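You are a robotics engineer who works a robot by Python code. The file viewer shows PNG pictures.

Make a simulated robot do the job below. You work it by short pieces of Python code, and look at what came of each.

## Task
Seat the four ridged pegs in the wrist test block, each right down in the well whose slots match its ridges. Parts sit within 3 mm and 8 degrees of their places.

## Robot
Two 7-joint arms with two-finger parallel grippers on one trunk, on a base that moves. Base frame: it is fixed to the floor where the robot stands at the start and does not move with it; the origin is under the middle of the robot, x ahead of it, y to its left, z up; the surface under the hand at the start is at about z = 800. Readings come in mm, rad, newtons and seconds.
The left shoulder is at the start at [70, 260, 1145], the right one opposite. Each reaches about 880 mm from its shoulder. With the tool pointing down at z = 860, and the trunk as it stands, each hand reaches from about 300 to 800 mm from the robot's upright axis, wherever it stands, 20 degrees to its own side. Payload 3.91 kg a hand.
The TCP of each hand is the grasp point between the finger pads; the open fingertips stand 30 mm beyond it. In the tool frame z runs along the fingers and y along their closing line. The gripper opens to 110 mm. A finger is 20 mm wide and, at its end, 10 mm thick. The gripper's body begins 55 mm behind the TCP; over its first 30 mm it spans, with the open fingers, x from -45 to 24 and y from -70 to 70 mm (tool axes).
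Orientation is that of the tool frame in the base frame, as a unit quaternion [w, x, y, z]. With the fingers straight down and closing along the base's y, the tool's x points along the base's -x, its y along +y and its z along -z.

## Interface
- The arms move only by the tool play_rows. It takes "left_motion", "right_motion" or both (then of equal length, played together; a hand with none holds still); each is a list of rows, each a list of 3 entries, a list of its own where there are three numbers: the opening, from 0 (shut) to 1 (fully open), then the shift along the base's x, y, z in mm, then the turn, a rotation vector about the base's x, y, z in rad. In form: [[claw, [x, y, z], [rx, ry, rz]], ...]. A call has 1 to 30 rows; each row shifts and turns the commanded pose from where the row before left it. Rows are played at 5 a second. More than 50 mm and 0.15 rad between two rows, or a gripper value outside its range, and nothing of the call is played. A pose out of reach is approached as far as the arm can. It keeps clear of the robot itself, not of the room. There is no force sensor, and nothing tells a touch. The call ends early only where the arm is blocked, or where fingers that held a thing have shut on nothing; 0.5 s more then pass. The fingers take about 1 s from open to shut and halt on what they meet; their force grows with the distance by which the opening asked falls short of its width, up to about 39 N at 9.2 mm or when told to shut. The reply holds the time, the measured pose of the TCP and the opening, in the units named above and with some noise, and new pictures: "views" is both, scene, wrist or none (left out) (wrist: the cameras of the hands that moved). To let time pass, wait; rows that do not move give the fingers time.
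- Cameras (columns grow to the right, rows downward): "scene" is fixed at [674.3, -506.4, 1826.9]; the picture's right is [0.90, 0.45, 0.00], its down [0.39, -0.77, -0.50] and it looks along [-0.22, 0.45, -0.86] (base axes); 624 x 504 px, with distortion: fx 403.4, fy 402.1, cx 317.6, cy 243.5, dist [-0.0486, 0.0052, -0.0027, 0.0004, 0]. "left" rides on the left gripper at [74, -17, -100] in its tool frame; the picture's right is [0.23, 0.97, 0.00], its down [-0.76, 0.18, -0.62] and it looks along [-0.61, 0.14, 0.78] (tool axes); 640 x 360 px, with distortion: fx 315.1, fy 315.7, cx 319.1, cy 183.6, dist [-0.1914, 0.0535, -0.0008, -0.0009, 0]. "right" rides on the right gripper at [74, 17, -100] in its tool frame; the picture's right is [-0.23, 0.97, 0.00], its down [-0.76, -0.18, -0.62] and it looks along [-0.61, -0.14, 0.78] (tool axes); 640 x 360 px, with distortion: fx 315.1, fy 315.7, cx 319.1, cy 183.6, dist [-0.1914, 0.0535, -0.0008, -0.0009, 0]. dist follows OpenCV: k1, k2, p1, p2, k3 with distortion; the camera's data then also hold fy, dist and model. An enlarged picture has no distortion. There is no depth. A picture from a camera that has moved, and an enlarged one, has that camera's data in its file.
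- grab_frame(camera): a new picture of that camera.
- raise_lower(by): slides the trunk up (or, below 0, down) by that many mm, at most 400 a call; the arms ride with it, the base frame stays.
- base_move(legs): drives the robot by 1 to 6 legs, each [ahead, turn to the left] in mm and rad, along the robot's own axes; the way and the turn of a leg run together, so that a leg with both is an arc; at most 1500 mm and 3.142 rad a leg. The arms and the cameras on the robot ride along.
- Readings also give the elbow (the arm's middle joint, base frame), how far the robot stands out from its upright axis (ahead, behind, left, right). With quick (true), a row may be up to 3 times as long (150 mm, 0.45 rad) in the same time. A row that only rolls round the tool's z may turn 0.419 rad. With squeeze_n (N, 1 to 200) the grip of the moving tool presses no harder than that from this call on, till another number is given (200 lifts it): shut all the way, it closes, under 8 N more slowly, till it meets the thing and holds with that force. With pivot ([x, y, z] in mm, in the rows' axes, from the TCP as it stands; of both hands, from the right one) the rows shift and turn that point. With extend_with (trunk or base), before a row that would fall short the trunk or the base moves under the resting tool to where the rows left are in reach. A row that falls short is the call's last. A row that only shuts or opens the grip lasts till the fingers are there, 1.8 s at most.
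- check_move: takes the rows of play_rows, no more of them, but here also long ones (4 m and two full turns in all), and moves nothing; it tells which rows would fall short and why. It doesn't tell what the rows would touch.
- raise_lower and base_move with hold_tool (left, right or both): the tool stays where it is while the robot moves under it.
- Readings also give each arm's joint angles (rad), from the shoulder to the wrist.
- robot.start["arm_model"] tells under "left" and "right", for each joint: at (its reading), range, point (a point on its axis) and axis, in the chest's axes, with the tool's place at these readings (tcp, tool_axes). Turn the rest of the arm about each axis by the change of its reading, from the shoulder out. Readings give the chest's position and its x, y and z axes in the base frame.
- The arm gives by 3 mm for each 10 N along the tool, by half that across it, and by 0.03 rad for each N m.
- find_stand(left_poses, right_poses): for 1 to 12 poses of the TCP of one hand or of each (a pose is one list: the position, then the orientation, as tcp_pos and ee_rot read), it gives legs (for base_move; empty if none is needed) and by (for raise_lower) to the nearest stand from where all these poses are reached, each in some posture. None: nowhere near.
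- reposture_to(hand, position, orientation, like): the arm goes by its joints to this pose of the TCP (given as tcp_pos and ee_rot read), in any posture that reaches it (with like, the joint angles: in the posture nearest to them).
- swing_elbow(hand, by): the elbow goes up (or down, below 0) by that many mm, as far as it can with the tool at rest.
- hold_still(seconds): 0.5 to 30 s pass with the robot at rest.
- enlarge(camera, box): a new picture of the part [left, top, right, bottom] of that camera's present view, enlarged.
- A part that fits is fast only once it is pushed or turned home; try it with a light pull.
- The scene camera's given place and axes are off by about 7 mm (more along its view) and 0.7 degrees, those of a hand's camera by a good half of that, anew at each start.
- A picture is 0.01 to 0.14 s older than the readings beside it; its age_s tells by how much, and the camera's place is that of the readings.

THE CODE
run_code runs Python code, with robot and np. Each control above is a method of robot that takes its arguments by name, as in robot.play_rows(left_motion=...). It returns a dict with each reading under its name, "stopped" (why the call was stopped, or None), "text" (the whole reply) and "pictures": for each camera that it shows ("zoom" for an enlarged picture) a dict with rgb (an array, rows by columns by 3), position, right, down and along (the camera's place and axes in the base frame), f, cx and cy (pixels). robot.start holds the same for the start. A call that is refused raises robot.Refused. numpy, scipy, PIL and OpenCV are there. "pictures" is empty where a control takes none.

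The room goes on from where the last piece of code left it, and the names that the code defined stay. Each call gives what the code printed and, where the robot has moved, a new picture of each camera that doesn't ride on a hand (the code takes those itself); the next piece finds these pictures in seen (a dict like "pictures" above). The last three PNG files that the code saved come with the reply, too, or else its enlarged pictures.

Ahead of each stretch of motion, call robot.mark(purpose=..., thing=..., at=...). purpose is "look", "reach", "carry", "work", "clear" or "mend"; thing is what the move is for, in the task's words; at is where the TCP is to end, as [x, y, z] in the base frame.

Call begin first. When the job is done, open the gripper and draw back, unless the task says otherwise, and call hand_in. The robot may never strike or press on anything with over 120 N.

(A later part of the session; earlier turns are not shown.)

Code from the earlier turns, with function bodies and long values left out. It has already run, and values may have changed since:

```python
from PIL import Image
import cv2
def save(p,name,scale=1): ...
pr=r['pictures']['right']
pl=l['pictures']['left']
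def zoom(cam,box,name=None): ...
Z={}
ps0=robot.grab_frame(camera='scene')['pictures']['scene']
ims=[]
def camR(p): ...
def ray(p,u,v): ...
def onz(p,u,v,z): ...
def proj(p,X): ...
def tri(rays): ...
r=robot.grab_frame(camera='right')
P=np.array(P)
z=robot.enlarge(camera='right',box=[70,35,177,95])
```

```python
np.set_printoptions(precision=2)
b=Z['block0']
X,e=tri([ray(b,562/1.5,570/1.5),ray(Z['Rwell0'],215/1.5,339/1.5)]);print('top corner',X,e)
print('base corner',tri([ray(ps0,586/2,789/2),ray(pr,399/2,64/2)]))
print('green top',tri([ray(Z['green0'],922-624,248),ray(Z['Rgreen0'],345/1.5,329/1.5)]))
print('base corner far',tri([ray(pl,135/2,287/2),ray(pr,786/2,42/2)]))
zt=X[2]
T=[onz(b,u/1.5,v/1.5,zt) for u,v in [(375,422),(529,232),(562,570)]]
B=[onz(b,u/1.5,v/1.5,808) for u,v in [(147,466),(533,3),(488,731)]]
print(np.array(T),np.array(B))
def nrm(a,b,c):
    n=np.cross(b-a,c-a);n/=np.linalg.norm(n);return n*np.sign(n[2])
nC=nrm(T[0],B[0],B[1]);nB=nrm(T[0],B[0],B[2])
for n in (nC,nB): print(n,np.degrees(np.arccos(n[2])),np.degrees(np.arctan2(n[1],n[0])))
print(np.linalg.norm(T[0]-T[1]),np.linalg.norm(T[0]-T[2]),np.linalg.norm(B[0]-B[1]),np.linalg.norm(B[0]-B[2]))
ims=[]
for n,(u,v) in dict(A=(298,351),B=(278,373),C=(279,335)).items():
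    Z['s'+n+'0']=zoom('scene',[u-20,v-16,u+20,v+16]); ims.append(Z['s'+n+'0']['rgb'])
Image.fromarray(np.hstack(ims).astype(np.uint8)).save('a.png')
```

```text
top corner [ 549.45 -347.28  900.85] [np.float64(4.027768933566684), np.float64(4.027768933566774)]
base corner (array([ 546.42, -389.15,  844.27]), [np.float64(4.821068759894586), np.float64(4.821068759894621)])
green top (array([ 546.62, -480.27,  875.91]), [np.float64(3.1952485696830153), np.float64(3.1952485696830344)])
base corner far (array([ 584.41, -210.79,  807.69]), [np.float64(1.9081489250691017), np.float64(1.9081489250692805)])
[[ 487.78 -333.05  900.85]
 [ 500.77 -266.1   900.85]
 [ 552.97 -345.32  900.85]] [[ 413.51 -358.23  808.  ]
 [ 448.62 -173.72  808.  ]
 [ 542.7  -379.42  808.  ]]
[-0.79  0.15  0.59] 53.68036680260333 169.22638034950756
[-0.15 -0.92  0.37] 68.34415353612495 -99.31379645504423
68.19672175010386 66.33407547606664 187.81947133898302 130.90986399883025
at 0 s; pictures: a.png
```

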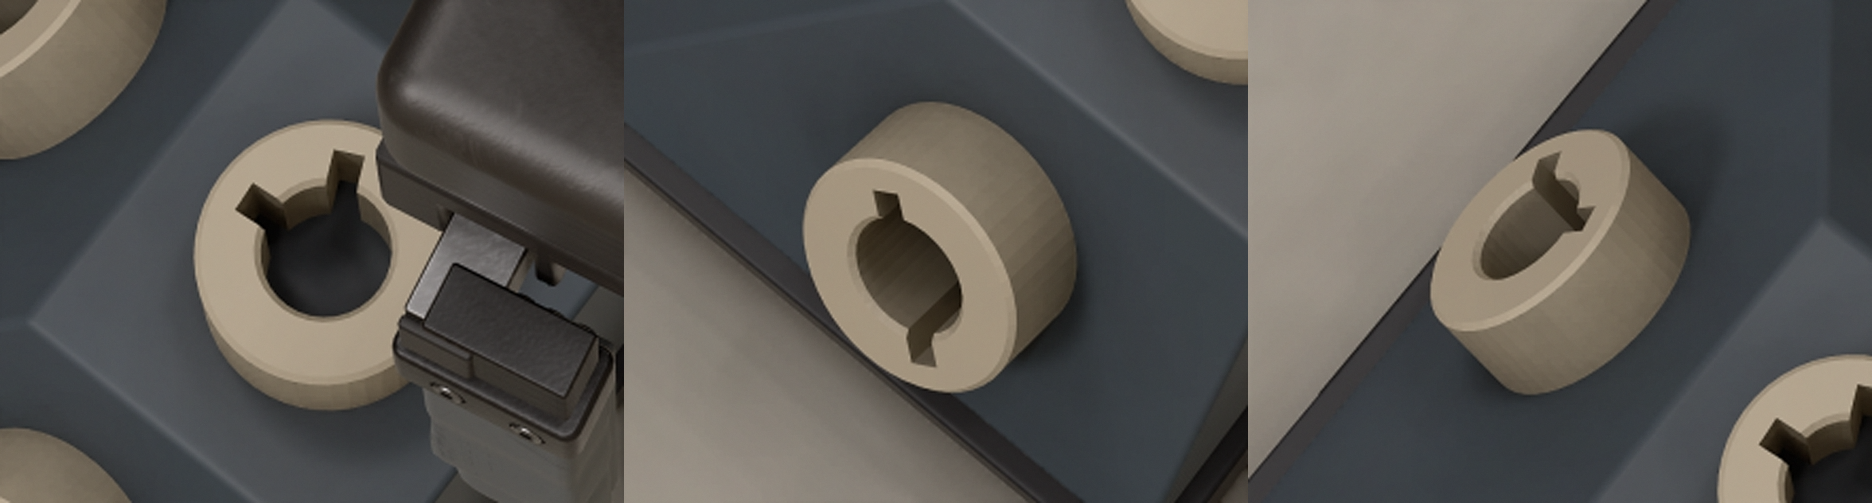

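```python
lib=r'''
import numpy as np, cv2
from PIL import Image
from scipy.spatial.transform import Rotation as Rot
from scipy.ndimage import map_coordinates, gaussian_filter
def rv(v): return cv2.Rodrigues(np.asarray(v,float))[0]
def mkT(R,p):
    T=np.eye(4);T[:3,:3]=R;T[:3,3]=p;return T
def dT(x): return mkT(rv(x[3:6]),x[:3])
def inv(T): return mkT(T[:3,:3].T,-T[:3,:3].T@T[:3,3])
def app(T,P): return np.asarray(P,float)@T[:3,:3].T+T[:3,3]
def mount(hand):
    s=1 if hand=='right' else -1; a=np.radians(13.18)*s; t=np.radians(38.58)
    r=np.array([-np.sin(a),np.cos(a),0]); al=np.array([-np.sin(t)*np.cos(a),-np.sin(t)*np.sin(a),np.cos(t)])
    return mkT(np.stack([r,np.cross(al,r),al],1),[74,17.33*s,-100])
MOUNT={h:mount(h) for h in('left','right')}
NA=60; ANG=np.arange(NA)*2*np.pi/NA+0.02; CA,SA=np.cos(ANG),np.sin(ANG)
def circ(r,z): return np.stack([r*CA,r*SA,np.full(NA,z)],1),np.stack([-SA,CA,0*CA],1)
def seg(a,b,n,m=0.15):
    t=np.linspace(m,1-m,n)[:,None]; d=b-a; return a+t*d,np.tile(d/np.linalg.norm(d),(n,1))
def sil(r,z0,z1,c,n):
    d=np.hypot(c[0],c[1]); a0=np.arctan2(c[1],c[0]); da=np.arccos(min(r/d,1)); out=[]
    for s in(1,-1):
        a=a0+s*da; out.append(seg(np.array([r*np.cos(a),r*np.sin(a),z0]),np.array([r*np.cos(a),r*np.sin(a),z1]),n,0.05))
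    return out
EZ=np.array([0,0,1.])
def pack(E): return np.vstack([e[1][0] for e in E]),np.vstack([e[1][1] for e in E]),np.concatenate([np.full(len(e[1][0]),e[0]) for e in E])
def well_pts(D,half,c):
    Ro,co,Ri,ci,sw,sr,H,Dp=D
    E=[(0,circ(Ro-co,0)),(1,circ(Ro,-co)),(2,circ(Ri+ci,0)),(3,circ(Ri,-ci)),(6,circ(Ro,-H)),(7,circ(Ri,-Dp))]
    for s in(1,-1):
        u=np.array([np.cos(half),s*np.sin(half),0]); w=np.cross(EZ,u)*sw/2
        E+=[(4,seg(u*(Ri+ci)+w,u*sr+w,6,.2)),(4,seg(u*(Ri+ci)-w,u*sr-w,6,.2)),(4,seg(u*sr-w,u*sr+w,6,.2))]
    E+=[(5,e) for e in sil(Ro,-H,-co,c,14)]
    return pack(E)
def well_in(D,half,P,e=0.12):
    Ro,co,Ri,ci,sw,sr,H,Dp=D; x,y,z=P[...,0],P[...,1],P[...,2]; r=np.hypot(x,y)
    m=(z<-e)&(z>-H-5)&(r<Ro-e)&(r>Ri+e)&(r-(Ro-co)<-z-e)&((Ri+ci)-r<-z-e)
    return m&~slotmask(half,x,y,sw/2+e,sr+e)
def slotmask(half,x,y,hw,sr):
    m=False
    for s in(1,-1):
        a=x*np.cos(half)+s*y*np.sin(half); b=-s*x*np.sin(half)+y*np.cos(half); m=m|((a>0)&(a<sr)&(abs(b)<hw))
    return m
def peg_pts(D,half,c):
    R,L,ch,rw,rr,rh,r0,cb=D
    E=[(0,circ(R-ch,L)),(1,circ(R,L-ch)),(3,circ(R,cb))]+[(2,e) for e in sil(R,cb,L-ch,c,40)]
    for s in(1,-1):
        u=np.array([np.cos(half),s*np.sin(half),0]); w=np.cross(EZ,u)*rw/2
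        for q in(w,-w):
            E+=[(4,seg(u*rr+q+EZ*r0,u*rr+q+EZ*rh,14,.08))]
            for z in(r0,rh): E+=[(5,seg(u*R+q+EZ*z,u*rr+q+EZ*z,4,.25))]
        for z in(r0,rh): E+=[(5,seg(u*rr-w+EZ*z,u*rr+w+EZ*z,3,.3))]
    return pack(E)
def peg_in(D,half,P,e=0.12):
    R,L,ch,rw,rr,rh,r0,cb=D; x,y,z=P[...,0],P[...,1],P[...,2]; r=np.hypot(x,y)
    m=(z>e)&(z<L-e)&(r<R-e)&(r-(R-ch)<L-z-e)&(r-(R-cb)<z-e)
    return m|(slotmask(half,x,y,rw/2-e,rr-e)&(z>r0+e)&(z<rh-e))
def grip_in(P,w,m=1.5):
    x,y,z=P[...,0],abs(P[...,1]),P[...,2]
    f=(abs(x)<10+m)&(y>w/2-m*.5)&(y<w/2+np.where(z>8,10,20)+m)&(z<30+m)&(z>-60)
    b=(x>-45-m)&(x<27+m)&(y<72+m)&(z<-48)&(z>-200)
    return f|b
class BA:
    def __init__(s):
        s.x={};s.x0={};s.sig={};s.obj={};s.stops={};s.obs=[];s.extra=[]
        s.add('cam_scene',np.zeros(6),[6,6,12,.01,.01,.01])
        for h in('left','right'): s.add('cam_'+h,np.zeros(6),[3,3,5,.006,.006,.006])
        s.add('well',[22,1,11,1.2,5.5,17.5,24,25],[3,.5,2,.5,1,2,5,5])
        s.add('peg',[10.5,65,1,4.5,16.5,26,0.5,1],[2,8,.5,1,2,4,1,.5])
    def add(s,k,v,sig): s.x[k]=np.array(v,float);s.x0[k]=np.array(v,float);s.sig[k]=np.array(sig,float)
    def stop(s,k,T,w,hand,sp=.4,sr=.0015):
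        s.stops[k]=dict(T=T,w=w,hand=hand); s.add('st_'+k,np.zeros(6),[sp]*3+[sr]*3)
    def newobj(s,k,typ,T,half=None,hk=None,sig=(30,30,30,.3,.3,.5),held=False,col=None):
        hk=hk or k; s.obj[k]=dict(typ=typ,T=T,hk='h_'+hk,held=held,col=col); s.add('o_'+k,np.zeros(6),sig)
        if half is not None: s.add('h_'+hk,[half],[.3])
    def tool(s,k): return s.stops[k]['T']@dT(s.x['st_'+k])
    def pose(s,k): return s.obj[k]['T']@dT(s.x['o_'+k])
    def camT(s,o):
        if o['cam']=='scene': return s.sceneT@dT(s.x['cam_scene'])
        return s.tool(o['stop'])@MOUNT[o['cam']]@dT(s.x['cam_'+o['cam']])
    def objT(s,o):
        T=s.pose(o['obj'])
        return s.tool(o['hstop'])@T if s.obj[o['obj']]['held'] else T
    def keys(s,o):
        O=s.obj[o['obj']]; k=['cam_'+o['cam'],'o_'+o['obj']]
        if O['typ']!='pt': k+=[O['typ'],O['hk']]
        if o['cam']!='scene': k.append('st_'+o['stop'])
        if O['held'] and 'st_'+o['hstop'] not in k: k.append('st_'+o['hstop'])
        return k
    def see(s,pic,cam,obj,stop=None,hstop=None,occ=(),uv=None,sg=None):
        o=dict(pic=pic,cam=cam,obj=obj,stop=stop,hstop=hstop or stop,occ=list(occ)+([stop] if stop else []),idx=None,uv=uv,sg=sg,on=True,occobj=[]); s.obs.append(o); return o
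    def px(s,o,C):
        p=o['pic']; x=C[:,0]/C[:,2];y=C[:,1]/C[:,2]
        if 'dist' in p:
            k1,k2,p1,p2,k3=p['dist']; r2=x*x+y*y; f=1+k1*r2+k2*r2*r2
            x,y=x*f+2*p1*x*y+p2*(r2+2*x*x), y*f+p1*(r2+2*y*y)+2*p2*x*y
        return np.stack([p['f']*x+p['cx'],p.get('fy',p['f'])*y+p['cy']],1)
    def model(s,o):
        O=s.obj[o['obj']]; M=inv(s.camT(o))@s.objT(o); c=inv(M)[:3,3]
        P,T,ids=(well_pts if O['typ']=='well' else peg_pts)(s.x[O['typ']],s.x[O['hk']][0],c)
        return P,T,ids,M,c
    def visible(s,o):
        O=s.obj[o['obj']]; P,T,ids,M,c=s.model(o); D=s.x[O['typ']]; half=s.x[O['hk']][0]
        d=c-P; d/=np.linalg.norm(d,axis=1)[:,None]
        Q=P[:,None]+d[:,None]*np.arange(.3,80,.4)[None,:,None]
        vis=~(well_in if O['typ']=='well' else peg_in)(D,half,Q).any(1)
        if O['typ']=='well':
            vis&=~(np.isin(ids,(2,3,7))&slotmask(half,P[:,0],P[:,1],D[4]/2+.6,30))
            if np.hypot(c[0],c[1])<D[0]*2: vis&=ids!=5
            vis&=~((ids==6)&((P[:,:2]*d[:,:2]).sum(1)/D[0]<0.08))
        else:
            vis&=~((ids==3)&slotmask(half,P[:,0],P[:,1],D[3]/2+.6,30))
        uv=s.px(o,app(M,P)); t=s.px(o,app(M,P+.05*T))-uv; t/=np.linalg.norm(t,axis=1)[:,None]+1e-12; n=np.stack([-t[:,1],t[:,0]],1)
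        H,W=o['pic']['rgb'].shape[:2]; vis&=(uv[:,0]>4)&(uv[:,0]<W-5)&(uv[:,1]>4)&(uv[:,1]<H-5)
        W_=s.objT(o); far=min(np.linalg.norm(c)-50,400)
        Q2=P[:,None]+d[:,None]*np.arange(0,far,1.5)[None,:,None]
        for k in o['occ']: vis&=~grip_in(app(inv(s.tool(k))@W_,Q2),s.stops[k]['w']).any(1)
        for k,hs in o['occobj']:
            O2=s.obj[k]; T2=s.objT(dict(obj=k,hstop=hs))
            vis&=~(well_in if O2['typ']=='well' else peg_in)(s.x[O2['typ']],s.x[O2['hk']][0],app(inv(T2)@W_,Q2),-0.8).any(1)
        if o.get('mask') is not None: vis&=o['mask'](uv,ids)
        return uv,n,vis,ids,o['pic']['f']/M[2,3]
    def assoc(s,o,win=1.0,thr=0.9):
        if s.obj[o['obj']]['typ']=='pt': return
        uv,n,vis,ids,sc=s.visible(o)
        if 'sm' not in o: o['sm']=gaussian_filter(16*np.sqrt(o['pic']['rgb'].astype(float)+6),(.8,.8,0))
        w=max(win*sc,1.5); ts=np.arange(-w-1,w+1.01,.25); idx=[];tg=[];st=[]
        for i in np.where(vis)[0]:
            tt=np.array([n[i,1],-n[i,0]]); q=uv[i]+ts[:,None,None]*n[i]+np.array([-2,-1,0,1,2.])[None,:,None]*tt
            pr=np.stack([map_coordinates(o['sm'][...,c],[q[...,1],q[...,0]],order=1,mode='nearest').mean(1) for c in range(3)],1)
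            g=np.linalg.norm(gaussian_filter(pr,(2,0),order=(1,0),mode='nearest'),axis=1)*4/1.73
            pk=[j for j in range(3,len(ts)-3) if g[j]>=g[j-1] and g[j]>g[j+1] and g[j]>thr]
            if not pk: continue
            j=max(pk,key=lambda j:g[j]**.5*np.exp(-.5*(ts[j]/(.55*w))**2))
            dj=.5*(g[j-1]-g[j+1])/(g[j-1]-2*g[j]+g[j+1]); idx.append(i); tg.append(uv[i]+(ts[j]+dj*.25)*n[i]); st.append(g[j])
        o['idx']=np.array(idx,int);o['tg']=np.array(tg).reshape(-1,2);o['n']=n[o['idx']];o['sc']=sc;o['nvis']=vis.sum();o['ids']=ids[o['idx']]
        o['w']=np.clip(np.array(st)/4,.3,1)/(o['sg'] or max(1.0,(.3 if o['cam']=='scene' else .15)*sc))
    def res(s,o):
        if s.obj[o['obj']]['typ']=='pt':
            M=inv(s.camT(o))@s.objT(o); return (s.px(o,M[None,:3,3])[0]-o['uv'])/o['sg']
        P,T,ids,M,c=s.model(o); return ((s.px(o,app(M,P[o['idx']]))-o['tg'])*o['n']).sum(1)*o['w']
    def solve(s,obs=None,free=None,it=4):
        obs=[o for o in (obs or s.obs) if o['on'] and (o['uv'] is not None or (o['idx'] is not None and len(o['idx'])))]
        ks=sorted({k for o in obs for k in s.keys(o)}|{k for e in s.extra for k in e[0]}) if free is None else list(free)
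        off={};N=0
        for k in ks: off[k]=N;N+=len(s.x[k])
        blocks=[(s.keys(o),(lambda o=o:s.res(o)),o['uv'] is None) for o in obs]+[(e[0],e[1],False) for e in s.extra]
        for _ in range(it):
            A=np.zeros((N,N));b=np.zeros(N)
            for k in ks:
                i=np.arange(len(s.x[k]))+off[k];A[i,i]+=1/s.sig[k]**2;b[i]-=(s.x[k]-s.x0[k])/s.sig[k]**2
            for kk,f,rob in blocks:
                kk=[k for k in kk if k in off]
                if not kk: continue
                r=f();J=[];I=[]
                for k in kk:
                    for j in range(len(s.x[k])):
                        s.x[k][j]+=1e-5;J.append((f()-r)/1e-5);s.x[k][j]-=1e-5;I.append(off[k]+j)
                J=np.array(J).T;w=1/(1+(r/.8)**2) if rob else np.ones(len(r))
                A[np.ix_(I,I)]+=J.T@(J*w[:,None]);b[I]-=J.T@(r*w)
            d=np.linalg.solve(A,b)
            for k in ks: s.x[k]+=d[off[k]:off[k]+len(s.x[k])]
        C=np.linalg.inv(A); s.C=C; s.off=off; s.sd={k:np.sqrt(np.diag(C))[off[k]:off[k]+len(s.x[k])] for k in ks}
    def fit(s,obs,free=None,wins=(2,1.2,.7,.5),allobs=False):
        for w in wins:
            for o in obs: s.assoc(o,w)
            s.solve(None if allobs else obs,free,3)
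    def draw(s,o,size=620,crop=True):
        uv,n,vis,ids,sc=s.visible(o); im=o['pic']['rgb'].astype(float); im=(255*(im/255)**.7).astype(np.uint8)
        H,W=im.shape[:2]; u=uv[vis] if vis.any() else np.array([[0,0],[W,H]])
        c=(u.min(0)+u.max(0))/2; h=(u.max(0)-u.min(0)).max()/2*1.15+20; k=size/(2*h)
        Mx=np.array([[k,0,-(c[0]-h)*k],[0,k,-(c[1]-h)*k]]); out=cv2.warpAffine(im,Mx,(size,size),flags=cv2.INTER_CUBIC)
        for p in uv[vis]: cv2.circle(out,tuple(np.round((p-(c-h))*k*16).astype(int)),20,(0,255,255) if s.obj[o['obj']]['typ']=='peg' else (255,0,0),-1,cv2.LINE_AA,4)
        cv2.putText(out,f"{o['obj']} {o['cam']} {o['stop']}",(5,20),0,.6,(255,255,255),1); return out
    def show(s,obs,name,cols=3,size=500):
        ims=[s.draw(o,size) for o in obs]
        cols=min(cols,len(ims))
        while len(ims)%cols: ims.append(ims[0]*0)
        Image.fromarray(np.vstack([np.hstack(ims[i:i+cols]) for i in range(0,len(ims),cols)])).save(name)
    def report(s,obs):
        for o in obs:
            r=s.res(o)
            if o['uv'] is not None: print(o['obj'],o['cam'],o['stop'],'px',r*o['sg']);continue
            print(o['obj'],o['cam'],o['stop'],len(r),'/',o['nvis'],'med mm %.3f'%np.median(abs(r/o['w']/o['sc'])),'px/mm %.1f'%o['sc'])
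    def desc(s,k):
        T=s.pose(k);z=T[:3,2];x=T[:3,0]
        print(k,'p',T[:3,3].round(2),'z',z.round(4).tolist(),'tilt %.2f az %.2f'%(np.degrees(np.arccos(z[2])),np.degrees(np.arctan2(z[1],z[0]))),'x',x.round(3).tolist(),'xaz %.2f'%np.degrees(np.arctan2(x[1],x[0])),'sep %.1f'%np.degrees(2*s.x[s.obj[k]['hk']][0]), 'sd',(s.sd['o_'+k]*[1,1,1,57.3,57.3,57.3]).round(2) if 'o_'+k in s.sd else '')
'''
open('lib.py','w').write(lib); exec(lib)
from scipy.optimize import least_squares
def picT(p): return mkT(camR(p),p['position'])
def toolT(p,hand): return picT(p)@inv(MOUNT[hand])
np.set_printoptions(precision=4)
print(toolT(pr,'right'),toolT(pl,'left'))
ba=BA(); ba.sceneT=picT(ps0)
ba.stop('R0',toolT(pr,'right'),110,'right'); ba.stop('L0',toolT(pl,'left'),110,'left')
def axis(tilt,az): t,a=np.radians([tilt,az]); return np.array([np.sin(t)*np.cos(a),np.sin(t)*np.sin(a),np.cos(t)])
def onplane(p,u,v,P,n):
    o,d=ray(p,u,v); return o+d*((P-o)@n)/(d@n)
def initwell(k,p,c,z,n,s1,s2):
    P=onz(p,*c,z); a=onplane(p,*s1,P,n)-P; b=onplane(p,*s2,P,n)-P; print(k,P,np.linalg.norm(a),np.linalg.norm(b))
    a/=np.linalg.norm(a); b/=np.linalg.norm(b); half=np.arccos(a@b)/2
    x=np.cross(a-b,n); x/=np.linalg.norm(x)
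    if x@(a+b)<0: x=-x
    ba.newobj(k,'well',mkT(np.stack([x,np.cross(n,x),n],1),P),half,sig=(10,10,10,.3,.3,.5)); print(np.degrees(2*half))
initwell('A',Z['sA0'],(326,250),885,axis(0,0),(245,195),(348,153))
initwell('B',Z['sB0'],(905-624,277),855,axis(40,-100.7),(886-624,191),(923-624,365))
initwell('C',Z['sC0'],(1526-1248,226),855,axis(35,169.3),(1548-1248,156),(1588-1248,216))
initwell('D',Z['Lwell0'],(196/1.5,355/1.5),855,axis(40,79.3),(131/1.5,281/1.5),(174/1.5,429/1.5))
oA=ba.see(Z['sA0'],'scene','A',occ=['R0']);oB=ba.see(Z['sB0'],'scene','B');oC=ba.see(Z['sC0'],'scene','C');oD=ba.see(Z['Lwell0'],'left','D','L0')
ba.show([oA,oB,oC,oD],'a.png',2)
```

```text
[[  -1.       -0.       -0.      583.5994]
 [  -0.        1.       -0.0001 -288.2347]
 [   0.       -0.0001   -1.     1041.0004]
 [   0.        0.        0.        1.    ]] [[  -1.       -0.0004   -0.0003  367.9581]
 [  -0.0004    1.       -0.0005  125.6086]
 [   0.0003   -0.0005   -1.     1069.1653]
 [   0.        0.        0.        1.    ]]
A [ 521.8681 -298.8813  885.    ] 16.0605276519811 16.122454258848503
67.73432641184628
B [ 494.8573 -367.1232  855.    ] 14.125118500094155 14.42057914523389
178.93876655617495
C [ 447.0281 -277.8389  855.    ] 14.587396093705362 12.734240615932212
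90.05330593247153
D [ 527.6951 -227.02    855.    ] 15.031690653155076 15.72217443701465
142.81855161024234
at 0 s; pictures: a.png
```

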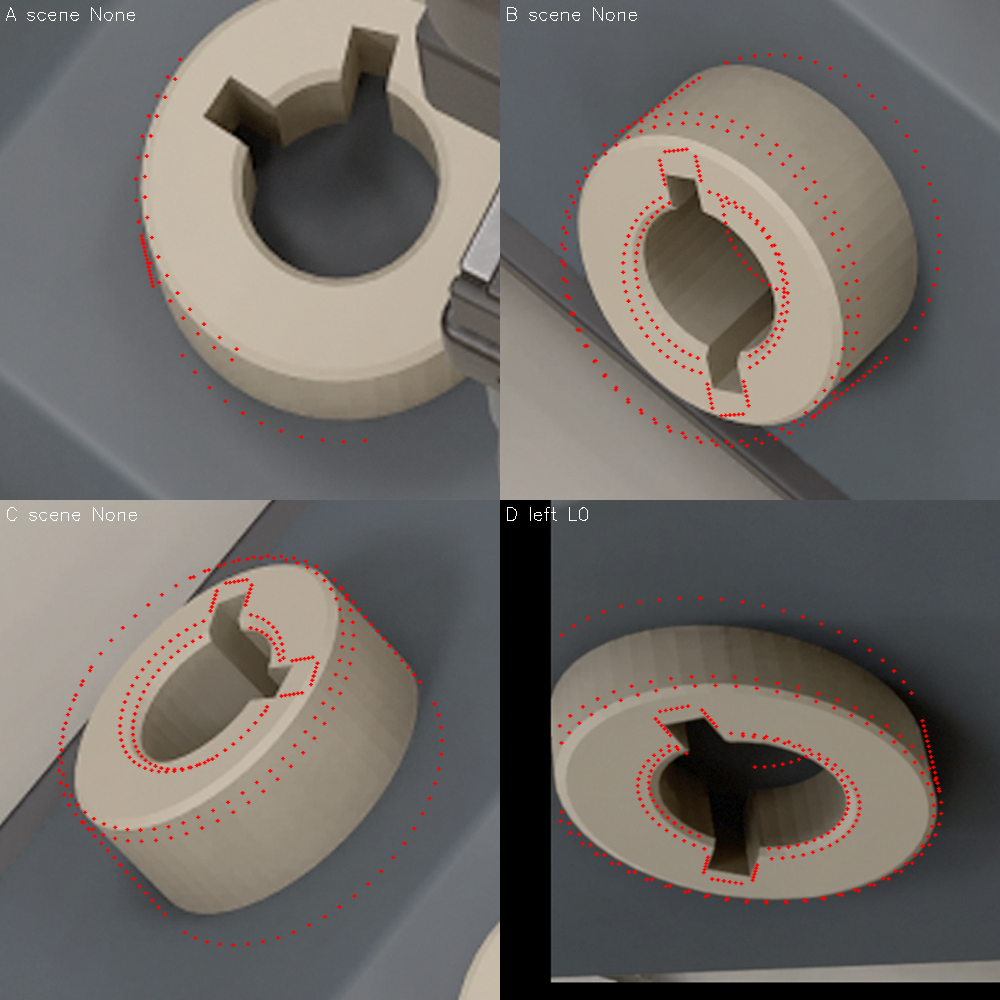

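```python
ba.add('well',[20,1,9.5,1,4.6,15,20,20],[3,.3,2,.3,1,2,5,5])
initwell('A',Z['sA0'],(326,250),925,axis(0,0),(245,195),(348,153))
initwell('B',Z['sB0'],(905-624,277),855,axis(45,-100.7),(886-624,191),(923-624,365))
initwell('C',Z['sC0'],(1526-1248,226),855,axis(42,169.3),(1548-1248,156),(1588-1248,216))
initwell('D',Z['Lwell0'],(196/1.5,355/1.5),870,axis(40,79.3),(131/1.5,281/1.5),(174/1.5,429/1.5))
for k in 'ABCD': ba.sig['o_'+k][:3]=50
oA['occ']=[]; oA['mask']=lambda uv,ids:(uv[:,0]<375)|((uv[:,0]<402)&(uv[:,1]>205)&(uv[:,1]<310))
ow=[oA,oB,oC,oD]
fr=['o_'+k for k in 'ABCD']
ba.fit(ow,fr,wins=(3,2,2,1.5))
ba.fit(ow,fr+['h_'+k for k in 'ABCD']+['well'],wins=(1.5,1,.8,.6,.5))
ba.report(ow); print(ba.x['well'])
for k in 'ABCD': ba.desc(k)
ba.show(ow,'a.png',2)
```

```text
A [ 528.3414 -307.6941  925.    ] 15.378479551249411 15.437776299029007
67.7343264118459
B [ 494.8573 -367.1232  855.    ] 14.444813150818677 14.800313210613778
178.92151827444036
C [ 447.0281 -277.8389  855.    ] 15.603239753645001 14.257032355672902
99.41761568991973
D [ 516.5384 -211.0118  870.    ] 14.314073339987253 14.97159322582688
142.8185516102419
A scene None 251 / 251 med mm 0.033 px/mm 6.4
B scene None 295 / 304 med mm 0.026 px/mm 6.3
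C scene None 272 / 281 med mm 0.021 px/mm 6.0
D left L0 300 / 302 med mm 0.045 px/mm 4.0
[20.8389  1.0264 10.2549  1.0452  4.8934 15.5205 17.8625 17.7957]
A p [ 525.76 -304.24  909.95] z [-0.0028, -0.0166, 0.9999] tilt 0.96 az -99.58 x [-0.756, 0.655, 0.009] xaz 139.08 sep 69.9 sd [ 6.41  1.43 24.02  0.29  0.3   0.3 ]
B p [ 497.95 -369.8   871.53] z [-0.1569, -0.8111, 0.5635] tilt 55.70 az -100.95 x [-0.864, -0.163, -0.475] xaz -169.31 sep 180.4 sd [14.3   8.53 19.57  0.19  0.19  0.39]
C p [ 451.59 -282.46  875.31] z [-0.6966, 0.1245, 0.7066] tilt 45.04 az 169.87 x [0.39, 0.893, 0.227] xaz 66.41 sep 104.8 sd [ 1.2  22.21 13.96  0.17  0.17  0.43]
D p [ 526.19 -224.09  857.31] z [0.1219, 0.6295, 0.7674] tilt 39.88 az 79.04 x [-0.14, -0.755, 0.641] xaz -100.50 sep 139.8 sd [ 0.5   7.59 11.03  0.18  0.17  0.18]
at 0 s; pictures: a.png
```

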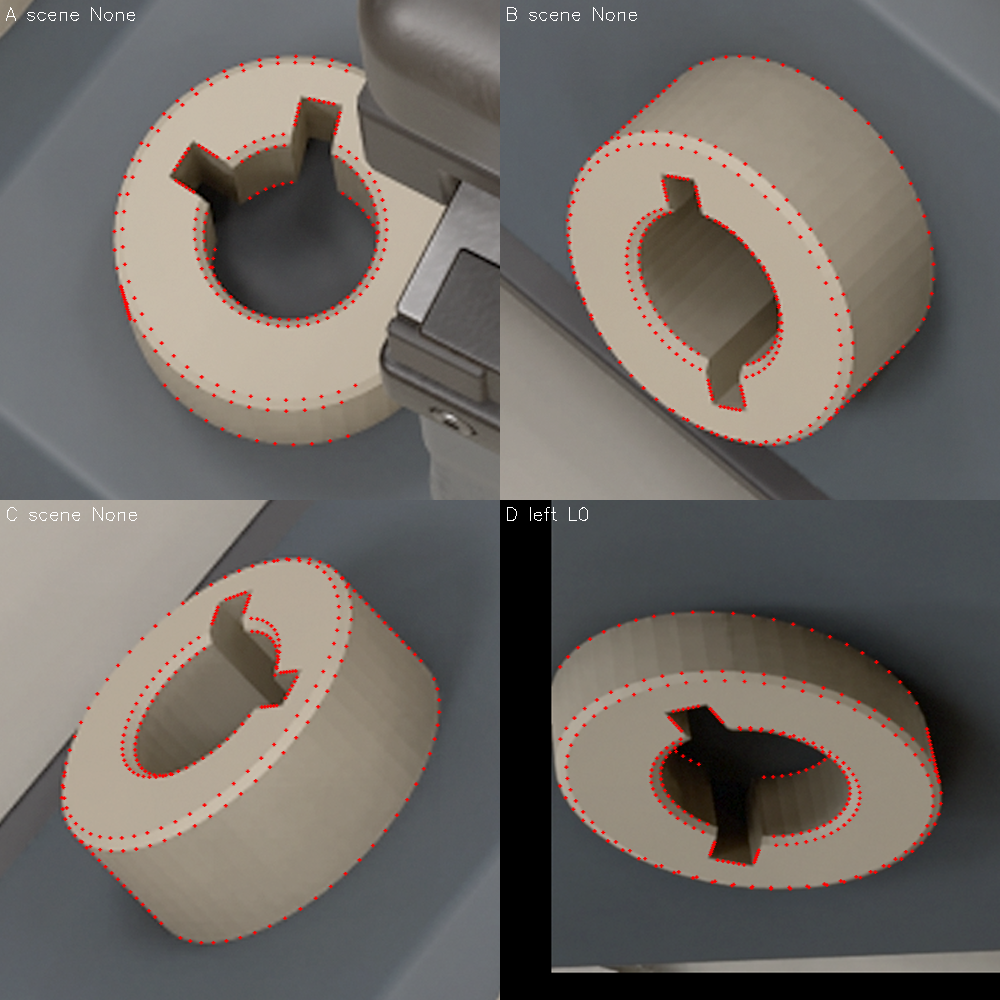

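```python
ba.add('peg',[10,65,1,4,15,26,0.3,1],[.1,8,.3,.5,1,4,.5,.5])
def azi(v): return np.degrees(np.arctan2(v[1],v[0]))
def Rz(a): return rv([0,0,np.radians(a)])
tops=dict(red=(277,218),green=(922-624,248),yellow=(333,680-503),blue=(967-624,695-503))
rid=dict(red=(371,216),green=(977-624,184),yellow=(281,792-503),blue=(884-624,731-503))
for n in tops:
    P=onz(Z[n+'0'],*tops[n],860); q=onz(Z[n+'0'],*rid[n],826); print(n,P,q-P,azi(q-P))
def initpeg(n,a,sep):
    P=onz(Z[n+'0'],*tops[n],860); P[2]=800
    ba.newobj(n,'peg',mkT(Rz(a),P),np.radians(sep/2),sig=(30,30,2,.0005,.0005,.5))
ba.x['peg'][1]=60
```

```text
red [ 331.0852 -358.2658  860.    ] [  4.9961  14.1781 -34.    ] 70.58864117540114
green [ 547.615  -478.8716  860.    ] [ -0.6027  15.178  -34.    ] 92.27386554529265
yellow [497.777  591.2874 860.    ] [ -4.2602 -10.2232 -34.    ] -112.6226138142678
blue [737.0693 301.5862 860.    ] [-13.0009   8.6557 -34.    ] 146.34501664892858
at 0 s; pictures: none, as the robot has not moved
```

```python
initpeg('green',92+90,180); initpeg('red',70+35,70); initpeg('yellow',-112-52,105); initpeg('blue',146-35,70)
og=ba.see(Z['green0'],'scene','green'); orr=ba.see(Z['red0'],'scene','red'); oy=ba.see(Z['yellow0'],'scene','yellow'); ob=ba.see(Z['blue0'],'scene','blue')
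op=[og,orr,oy,ob]; PN=['green','red','yellow','blue']
for n in PN: ba.sig['o_'+n][:]=[30,30,15,.01,.01,.5]
ba.fit(op,['o_'+n for n in PN],wins=(3,2,2,1.5))
ba.fit(op,['o_'+n for n in PN]+['peg'],wins=(2,1.5,1,.7,.5))
ba.report(op); print(ba.x['peg'])
for n in PN: ba.desc(n)
ba.show(op,'a.png',2,600)
```

```text
green scene None 283 / 283 med mm 0.046 px/mm 5.2
red scene None 256 / 256 med mm 0.026 px/mm 4.8
yellow scene None 264 / 290 med mm 0.131 px/mm 3.5
blue scene None 255 / 260 med mm 0.063 px/mm 4.0
[10.0113 56.9212  0.9675  3.8677 14.965  26.07    0.0937  1.2387]
green p [ 547.34 -478.12  800.41] z [-0.0003, -0.0126, 0.9999] tilt 0.72 az -91.25 x [-0.999, -0.041, -0.001] xaz -177.62 sep 180.0 sd [0.74 0.2  6.04 0.06 0.1  0.32]
red p [ 328.41 -356.59  796.2 ] z [0.0033, -0.0154, 0.9999] tilt 0.91 az -77.77 x [-0.187, 0.982, 0.016] xaz 100.77 sep 70.0 sd [1.37 1.73 6.05 0.14 0.1  0.61]
yellow p [497.87 593.53 801.71] z [-0.0055, -0.0089, 0.9999] tilt 0.60 az -121.63 x [-0.969, -0.247, -0.007] xaz -165.68 sep 105.0 sd [0.8  6.61 6.12 0.27 0.09 0.48]
blue p [737.48 303.03 803.43] z [-0.0017, -0.0279, 0.9996] tilt 1.60 az -93.39 x [-0.565, 0.825, 0.022] xaz 124.38 sep 70.0 sd [4.31 2.05 6.01 0.15 0.22 0.86]
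at 0 s; pictures: a.png
```

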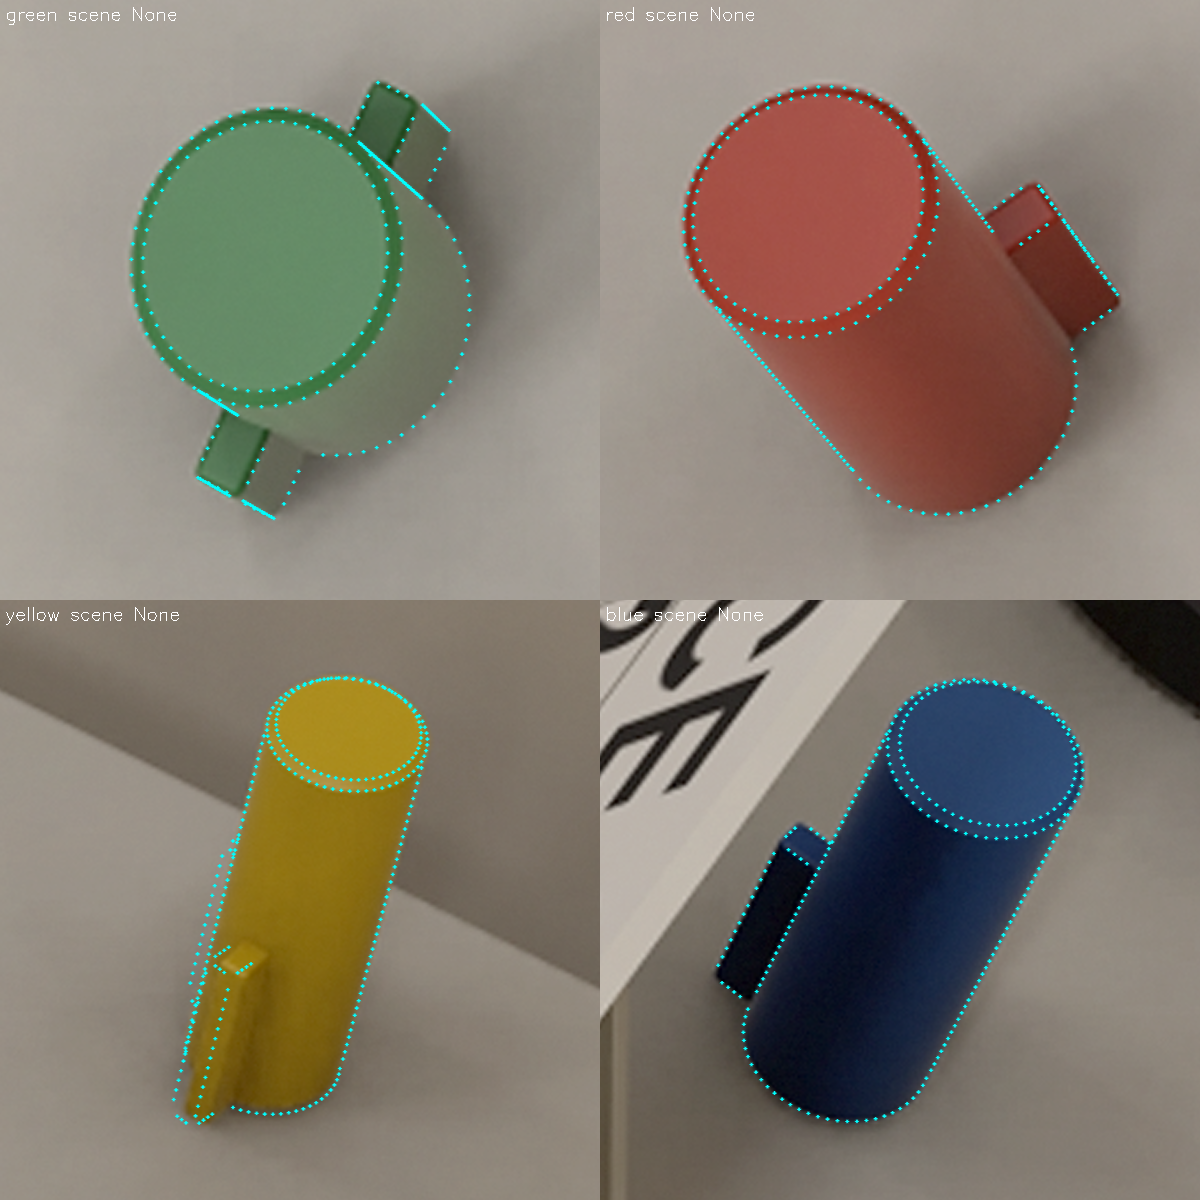

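```python
def shiftsearch(o,rng=25):
    uv,n,vis,ids,sc=ba.visible(o)
    sm=gaussian_filter(16*np.sqrt(o['pic']['rgb'].astype(float)+6),(1.5,1.5,0)); gy,gx=np.gradient(sm,axis=(0,1))
    H,W=sm.shape[:2]; uv=uv[vis];n=n[vis]; R=int(rng*sc); best=(-1,0,0)
    def sco(dx,dy):
        u=np.clip(np.round(uv[:,0]+dx).astype(int),0,W-1);v=np.clip(np.round(uv[:,1]+dy).astype(int),0,H-1)
        return np.sqrt(np.linalg.norm(gx[v,u]*n[:,:1]+gy[v,u]*n[:,1:],axis=1)).mean()
    for dx in range(-R,R+1,3):
        for dy in range(-R,R+1,3): best=max(best,(sco(dx,dy),dx,dy))
    _,x0,y0=best
    for dx in range(x0-3,x0+4):
        for dy in range(y0-3,y0+4): best=max(best,(sco(dx,dy),dx,dy))
    return best
def solo(o,rng=25,wins=(2,1.5,1,.7,.5),yaws=(0,),sig=(20,20,20,.03,.03,.2),freeh=False,show=None,quiet=False):
    """associate one view by fitting a private copy of the object's pose"""
    k=o['obj']; O=ba.obj[k]; hk=O['hk']; keep=(O['T'],ba.x['o_'+k].copy(),ba.x0['o_'+k].copy(),ba.sig['o_'+k].copy(),ba.x[hk].copy()); T0=ba.pose(k); ex=ba.extra; ba.extra=[]
    ba.add('o_'+k,np.zeros(6),sig); best=None
    for y in yaws:
        O['T']=T0@mkT(Rz(y),[0,0,0]); b=shiftsearch(o,rng)
        if best is None or b[0]>best[0][0]: best=(b,y)
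    b,y=best; O['T']=T0@mkT(Rz(y),[0,0,0])
    M=inv(ba.camT(o))@ba.objT(o); zc=app(M,[0,0,25 if O['typ']=='peg' else -3])[2]
    O['T']=O['T']@mkT(np.eye(3),M[:3,:3].T@np.array([b[1],b[2],0])*zc/o['pic']['f'])
    ba.fit([o],['o_'+k]+([hk] if freeh else []),wins)
    T=ba.pose(k); o['soloT']=T; o['soloimg']=ba.draw(o,500)
    if not quiet: ba.report([o]); ba.desc(k)
    O['T'],ba.x['o_'+k],ba.x0['o_'+k],ba.sig['o_'+k],h=keep; ba.extra=ex
    if not freeh: ba.x[hk]=h
    return T
def tile(ims,name,cols=3):
    ims=list(ims); cols=min(cols,len(ims))
    while len(ims)%cols: ims.append(ims[0]*0)
    Image.fromarray(np.vstack([np.hstack(ims[i:i+cols]) for i in range(0,len(ims),cols)]).astype(np.uint8)).save(name)
ba.newobj('yellow','peg',mkT(Rz(-100-70),[497.9,593.5,801.7]),np.radians(70))
solo(oy,3,yaws=range(-10,11,4))
oyl=ba.see(Z['Lyellow0'],'left','yellow','L0'); solo(oyl,35,freeh=True)
ogr=ba.see(Z['Rgreen0'],'right','green','R0'); solo(ogr,20)
oAr=ba.see(Z['Rwell0'],'right','A','R0'); solo(oAr,20)
tile([o['soloimg'] for o in (oy,oyl,ogr,oAr)],'a.png',2)
```

```text
yellow scene None 269 / 272 med mm 0.083 px/mm 3.5
yellow p [496.44 602.39 794.7 ] z [-0.0028, -0.0244, 0.9997] tilt 1.41 az -96.53 x [-0.998, -0.066, -0.004] xaz -176.20 sep 140.0 sd [0.18 1.91 1.77 0.19 0.08 0.32]
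yellow left L0 271 / 278 med mm 0.148 px/mm 2.8
yellow p [503.23 574.5  790.5 ] z [0.0077, -0.0056, 1.0] tilt 0.55 az -35.83 x [-0.982, -0.189, 0.007] xaz -169.08 sep 158.9 sd [0.59 0.85 0.71 0.19 0.16 0.3 ]
green right R0 273 / 273 med mm 0.039 px/mm 4.4
green p [ 546.26 -495.72  802.28] z [-0.0066, 0.0133, 0.9999] tilt 0.85 az 116.32 x [-0.999, -0.041, -0.006] xaz -177.68 sep 180.0 sd [0.04 0.25 0.36 0.1  0.04 0.17]
A right R0 122 / 122 med mm 0.018 px/mm 7.7
A p [ 521.12 -314.61  903.13] z [-0.0054, 0.0027, 1.0] tilt 0.35 az 153.53 x [-0.783, 0.622, -0.006] xaz 141.53 sep 69.9 sd [0.13 0.08 0.65 0.3  0.2  2.6 ]
at 0 s; pictures: a.png
```

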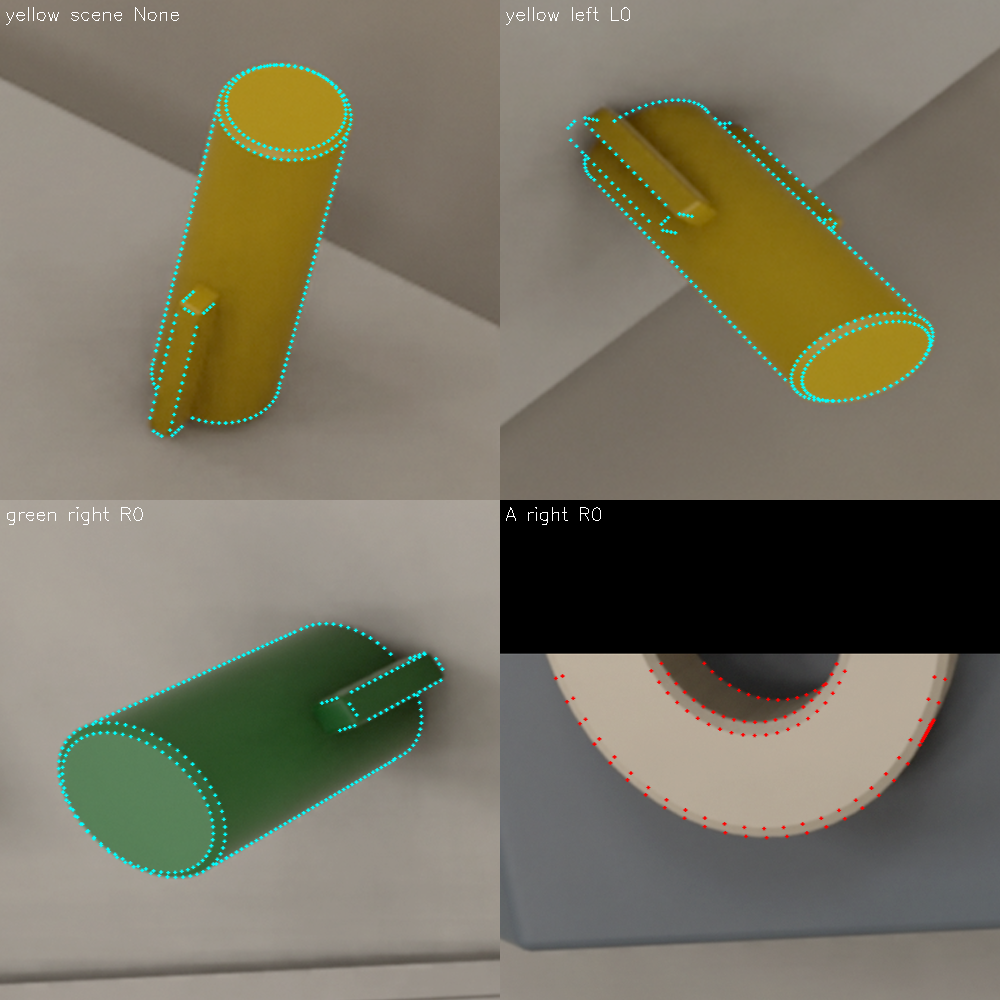

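```python
ba.newobj('yellow','peg',mkT(Rz(-180),[497.9,593.5,801.7]),np.radians(70))
solo(oyl,35,freeh=True,yaws=(-4,0,4))
solo(oy,3,yaws=(-2,0,2))
ba.add('tab',[800],[5])
for n in PN:
    T=ba.pose(n); a=azi(T[:3,0]); ba.newobj(n,'peg',mkT(Rz(a),T[:3,3]),sig=(40,40,30,.0002,.0002,.5))
    ba.extra.append((['o_'+n,'tab'],lambda n=n:np.array([(ba.pose(n)[2,3]-ba.x['tab'][0])/.1])))
T=ba.pose('A'); ba.newobj('A','well',mkT(Rz(azi(T[:3,0])),T[:3,3]),sig=(40,40,40,.0005,.0005,.5))
for k in('R0','L0'): ba.sig['st_'+k][:3]=1.5
ba.sig['peg'][0]=1
ba.solve(it=8)
ba.fit(ba.obs,wins=(1,.7,.5))
np.set_printoptions(precision=3)
def summary():
    for k in ba.x:
        if not k.startswith(('o_','h_')): print(k,ba.x[k]*([1,1,1,57.3,57.3,57.3] if len(ba.x[k])==6 else 1),(ba.sd[k]*([1,1,1,57.3,57.3,57.3] if len(ba.x[k])==6 else 1)).round(2) if k in ba.sd else '')
    for k in ba.obj:
        if ba.obj[k]['typ']!='pt': ba.desc(k)
ba.report(ba.obs); summary()
ba.show([oy,oyl,ogr,ob],'a.png',2)
```

```text
yellow left L0 264 / 285 med mm 0.137 px/mm 2.8
yellow p [501.46 570.26 795.55] z [-0.0293, -0.0748, 0.9968] tilt 4.61 az -111.39 x [-0.998, -0.054, -0.033] xaz -176.88 sep 144.0 sd [0.47 0.87 0.72 0.21 0.14 0.28]
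yellow scene None 270 / 272 med mm 0.084 px/mm 3.5
yellow p [496.44 602.37 794.72] z [-0.0027, -0.0244, 0.9997] tilt 1.41 az -96.20 x [-0.999, -0.032, -0.003] xaz -178.19 sep 144.0 sd [0.24 1.91 1.77 0.19 0.08 0.32]
A scene None 252 / 252 med mm 0.032 px/mm 6.3
B scene None 295 / 304 med mm 0.025 px/mm 6.2
C scene None 272 / 281 med mm 0.021 px/mm 5.9
D left L0 300 / 302 med mm 0.045 px/mm 3.9
green scene None 283 / 283 med mm 0.064 px/mm 5.2
red scene None 256 / 256 med mm 0.036 px/mm 4.8
yellow scene None 271 / 272 med mm 0.123 px/mm 3.5
blue scene None 256 / 261 med mm 0.070 px/mm 4.0
yellow left L0 281 / 283 med mm 0.100 px/mm 2.8
green right R0 273 / 273 med mm 0.051 px/mm 4.5
A right R0 123 / 123 med mm 0.016 px/mm 7.6
cam_scene [ 2.464  2.045 -0.73  -0.54  -0.426  0.214] [3.14 2.72 7.06 0.04 0.12 0.19]
cam_left [-0.043 -1.055 -6.73  -0.343 -0.132  0.012] [2.65 2.5  3.3  0.15 0.22 0.24]
cam_right [ 1.646 -0.034  5.111  0.284 -0.084  0.162] [2.45 2.41 3.01 0.1  0.17 0.2 ]
well [21.13   1.05  10.404  1.06   4.962 15.736 18.103 18.013] [0.17 0.02 0.08 0.02 0.07 0.13 0.16 0.19]
peg [ 9.941 55.174  0.941  3.936 14.911 25.657  0.376  0.982] [0.08 0.54 0.02 0.06 0.12 0.41 0.36 0.36]
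st_R0 [-0.367  0.337  0.365 -0.004  0.017  0.013] [1.44 1.44 1.44 0.08 0.08 0.08]
st_L0 [ 0.566 -0.143 -0.309  0.    -0.024  0.006] [1.46 1.45 1.44 0.08 0.08 0.09]
tab [801.39] [3.34]
A p [ 523.79 -313.63  895.07] z [-0.0, -0.0001, 1.0] tilt 0.00 az -110.41 x [-0.757, 0.654, 0.0] xaz 139.16 sep 69.9 sd [2.94 2.65 2.98 0.03 0.03 0.36]
B p [ 495.49 -380.57  856.91] z [-0.1548, -0.8044, 0.5736] tilt 55.00 az -100.89 x [-0.866, -0.169, -0.471] xaz -168.95 sep 180.5 sd [3.1  3.69 3.02 0.22 0.23 0.41]
C p [ 448.45 -292.01  859.81] z [-0.6944, 0.1328, 0.7072] tilt 44.99 az 169.17 x [0.39, 0.895, 0.215] xaz 66.46 sep 104.8 sd [2.79 3.22 3.47 0.18 0.23 0.46]
D p [ 525.44 -230.5   859.52] z [0.1184, 0.6296, 0.7679] tilt 39.84 az 79.35 x [-0.145, -0.754, 0.641] xaz -100.91 sep 139.8 sd [3.03 3.94 3.42 0.26 0.24 0.29]
green p [ 547.3 -491.5  801.4] z [-0.0, -0.0, 1.0] tilt 0.00 az -147.63 x [-0.999, -0.039, -0.0] xaz -177.79 sep 180.4 sd [3.09 3.72 3.34 0.01 0.01 0.32]
red p [ 330.15 -370.9   801.39] z [-0.0, -0.0, 1.0] tilt 0.00 az -130.84 x [-0.15, 0.989, 0.0] xaz 98.60 sep 67.5 sd [3.01 3.12 3.34 0.01 0.01 1.62]
yellow p [499.06 568.09 801.38] z [0.0, -0.0, 1.0] tilt 0.00 az -62.65 x [-0.998, -0.057, 0.0] xaz -176.74 sep 143.1 sd [3.78 5.77 3.34 0.01 0.01 0.39]
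blue p [736.55 283.51 801.39] z [0.0, -0.0, 1.0] tilt 0.00 az -20.62 x [-0.749, 0.662, 0.0] xaz 138.52 sep 44.5 sd [3.21 4.45 3.34 0.01 0.01 1.85]
at 0 s; pictures: a.png
```

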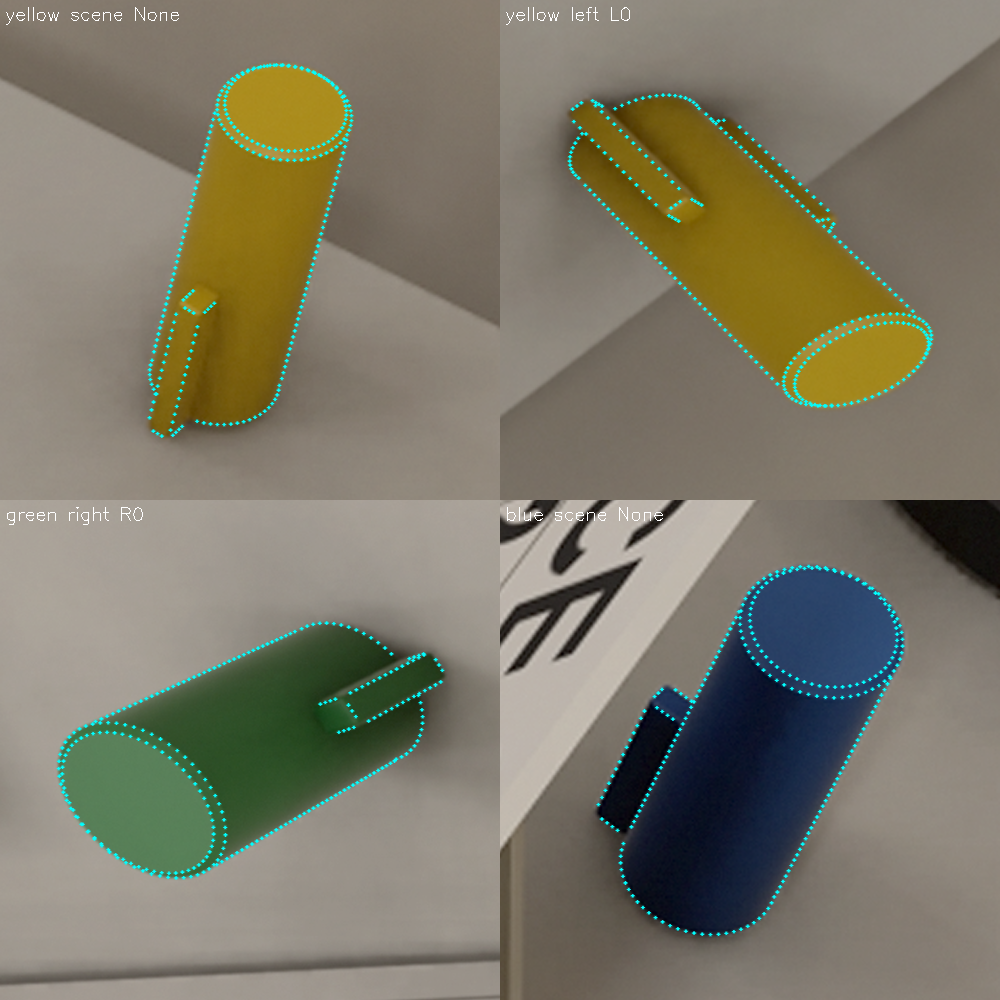

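```python
def cal(p,cam,stop=None):
    T=ba.camT(dict(cam=cam,stop=stop)); q=dict(p); q['position']=T[:3,3]; q['right'],q['down'],q['along']=T[:3,0],T[:3,1],T[:3,2]; return q
Z['sheet1']=zoom('scene',[320,150,500,350],'a.png')
Z['lhand']=zoom('scene',[255,20,375,180],'b.png')
Z['box']=zoom('scene',[120,390,290,504],'c.png')
```

```text
at 0 s; pictures: a.png, b.png, c.png
```

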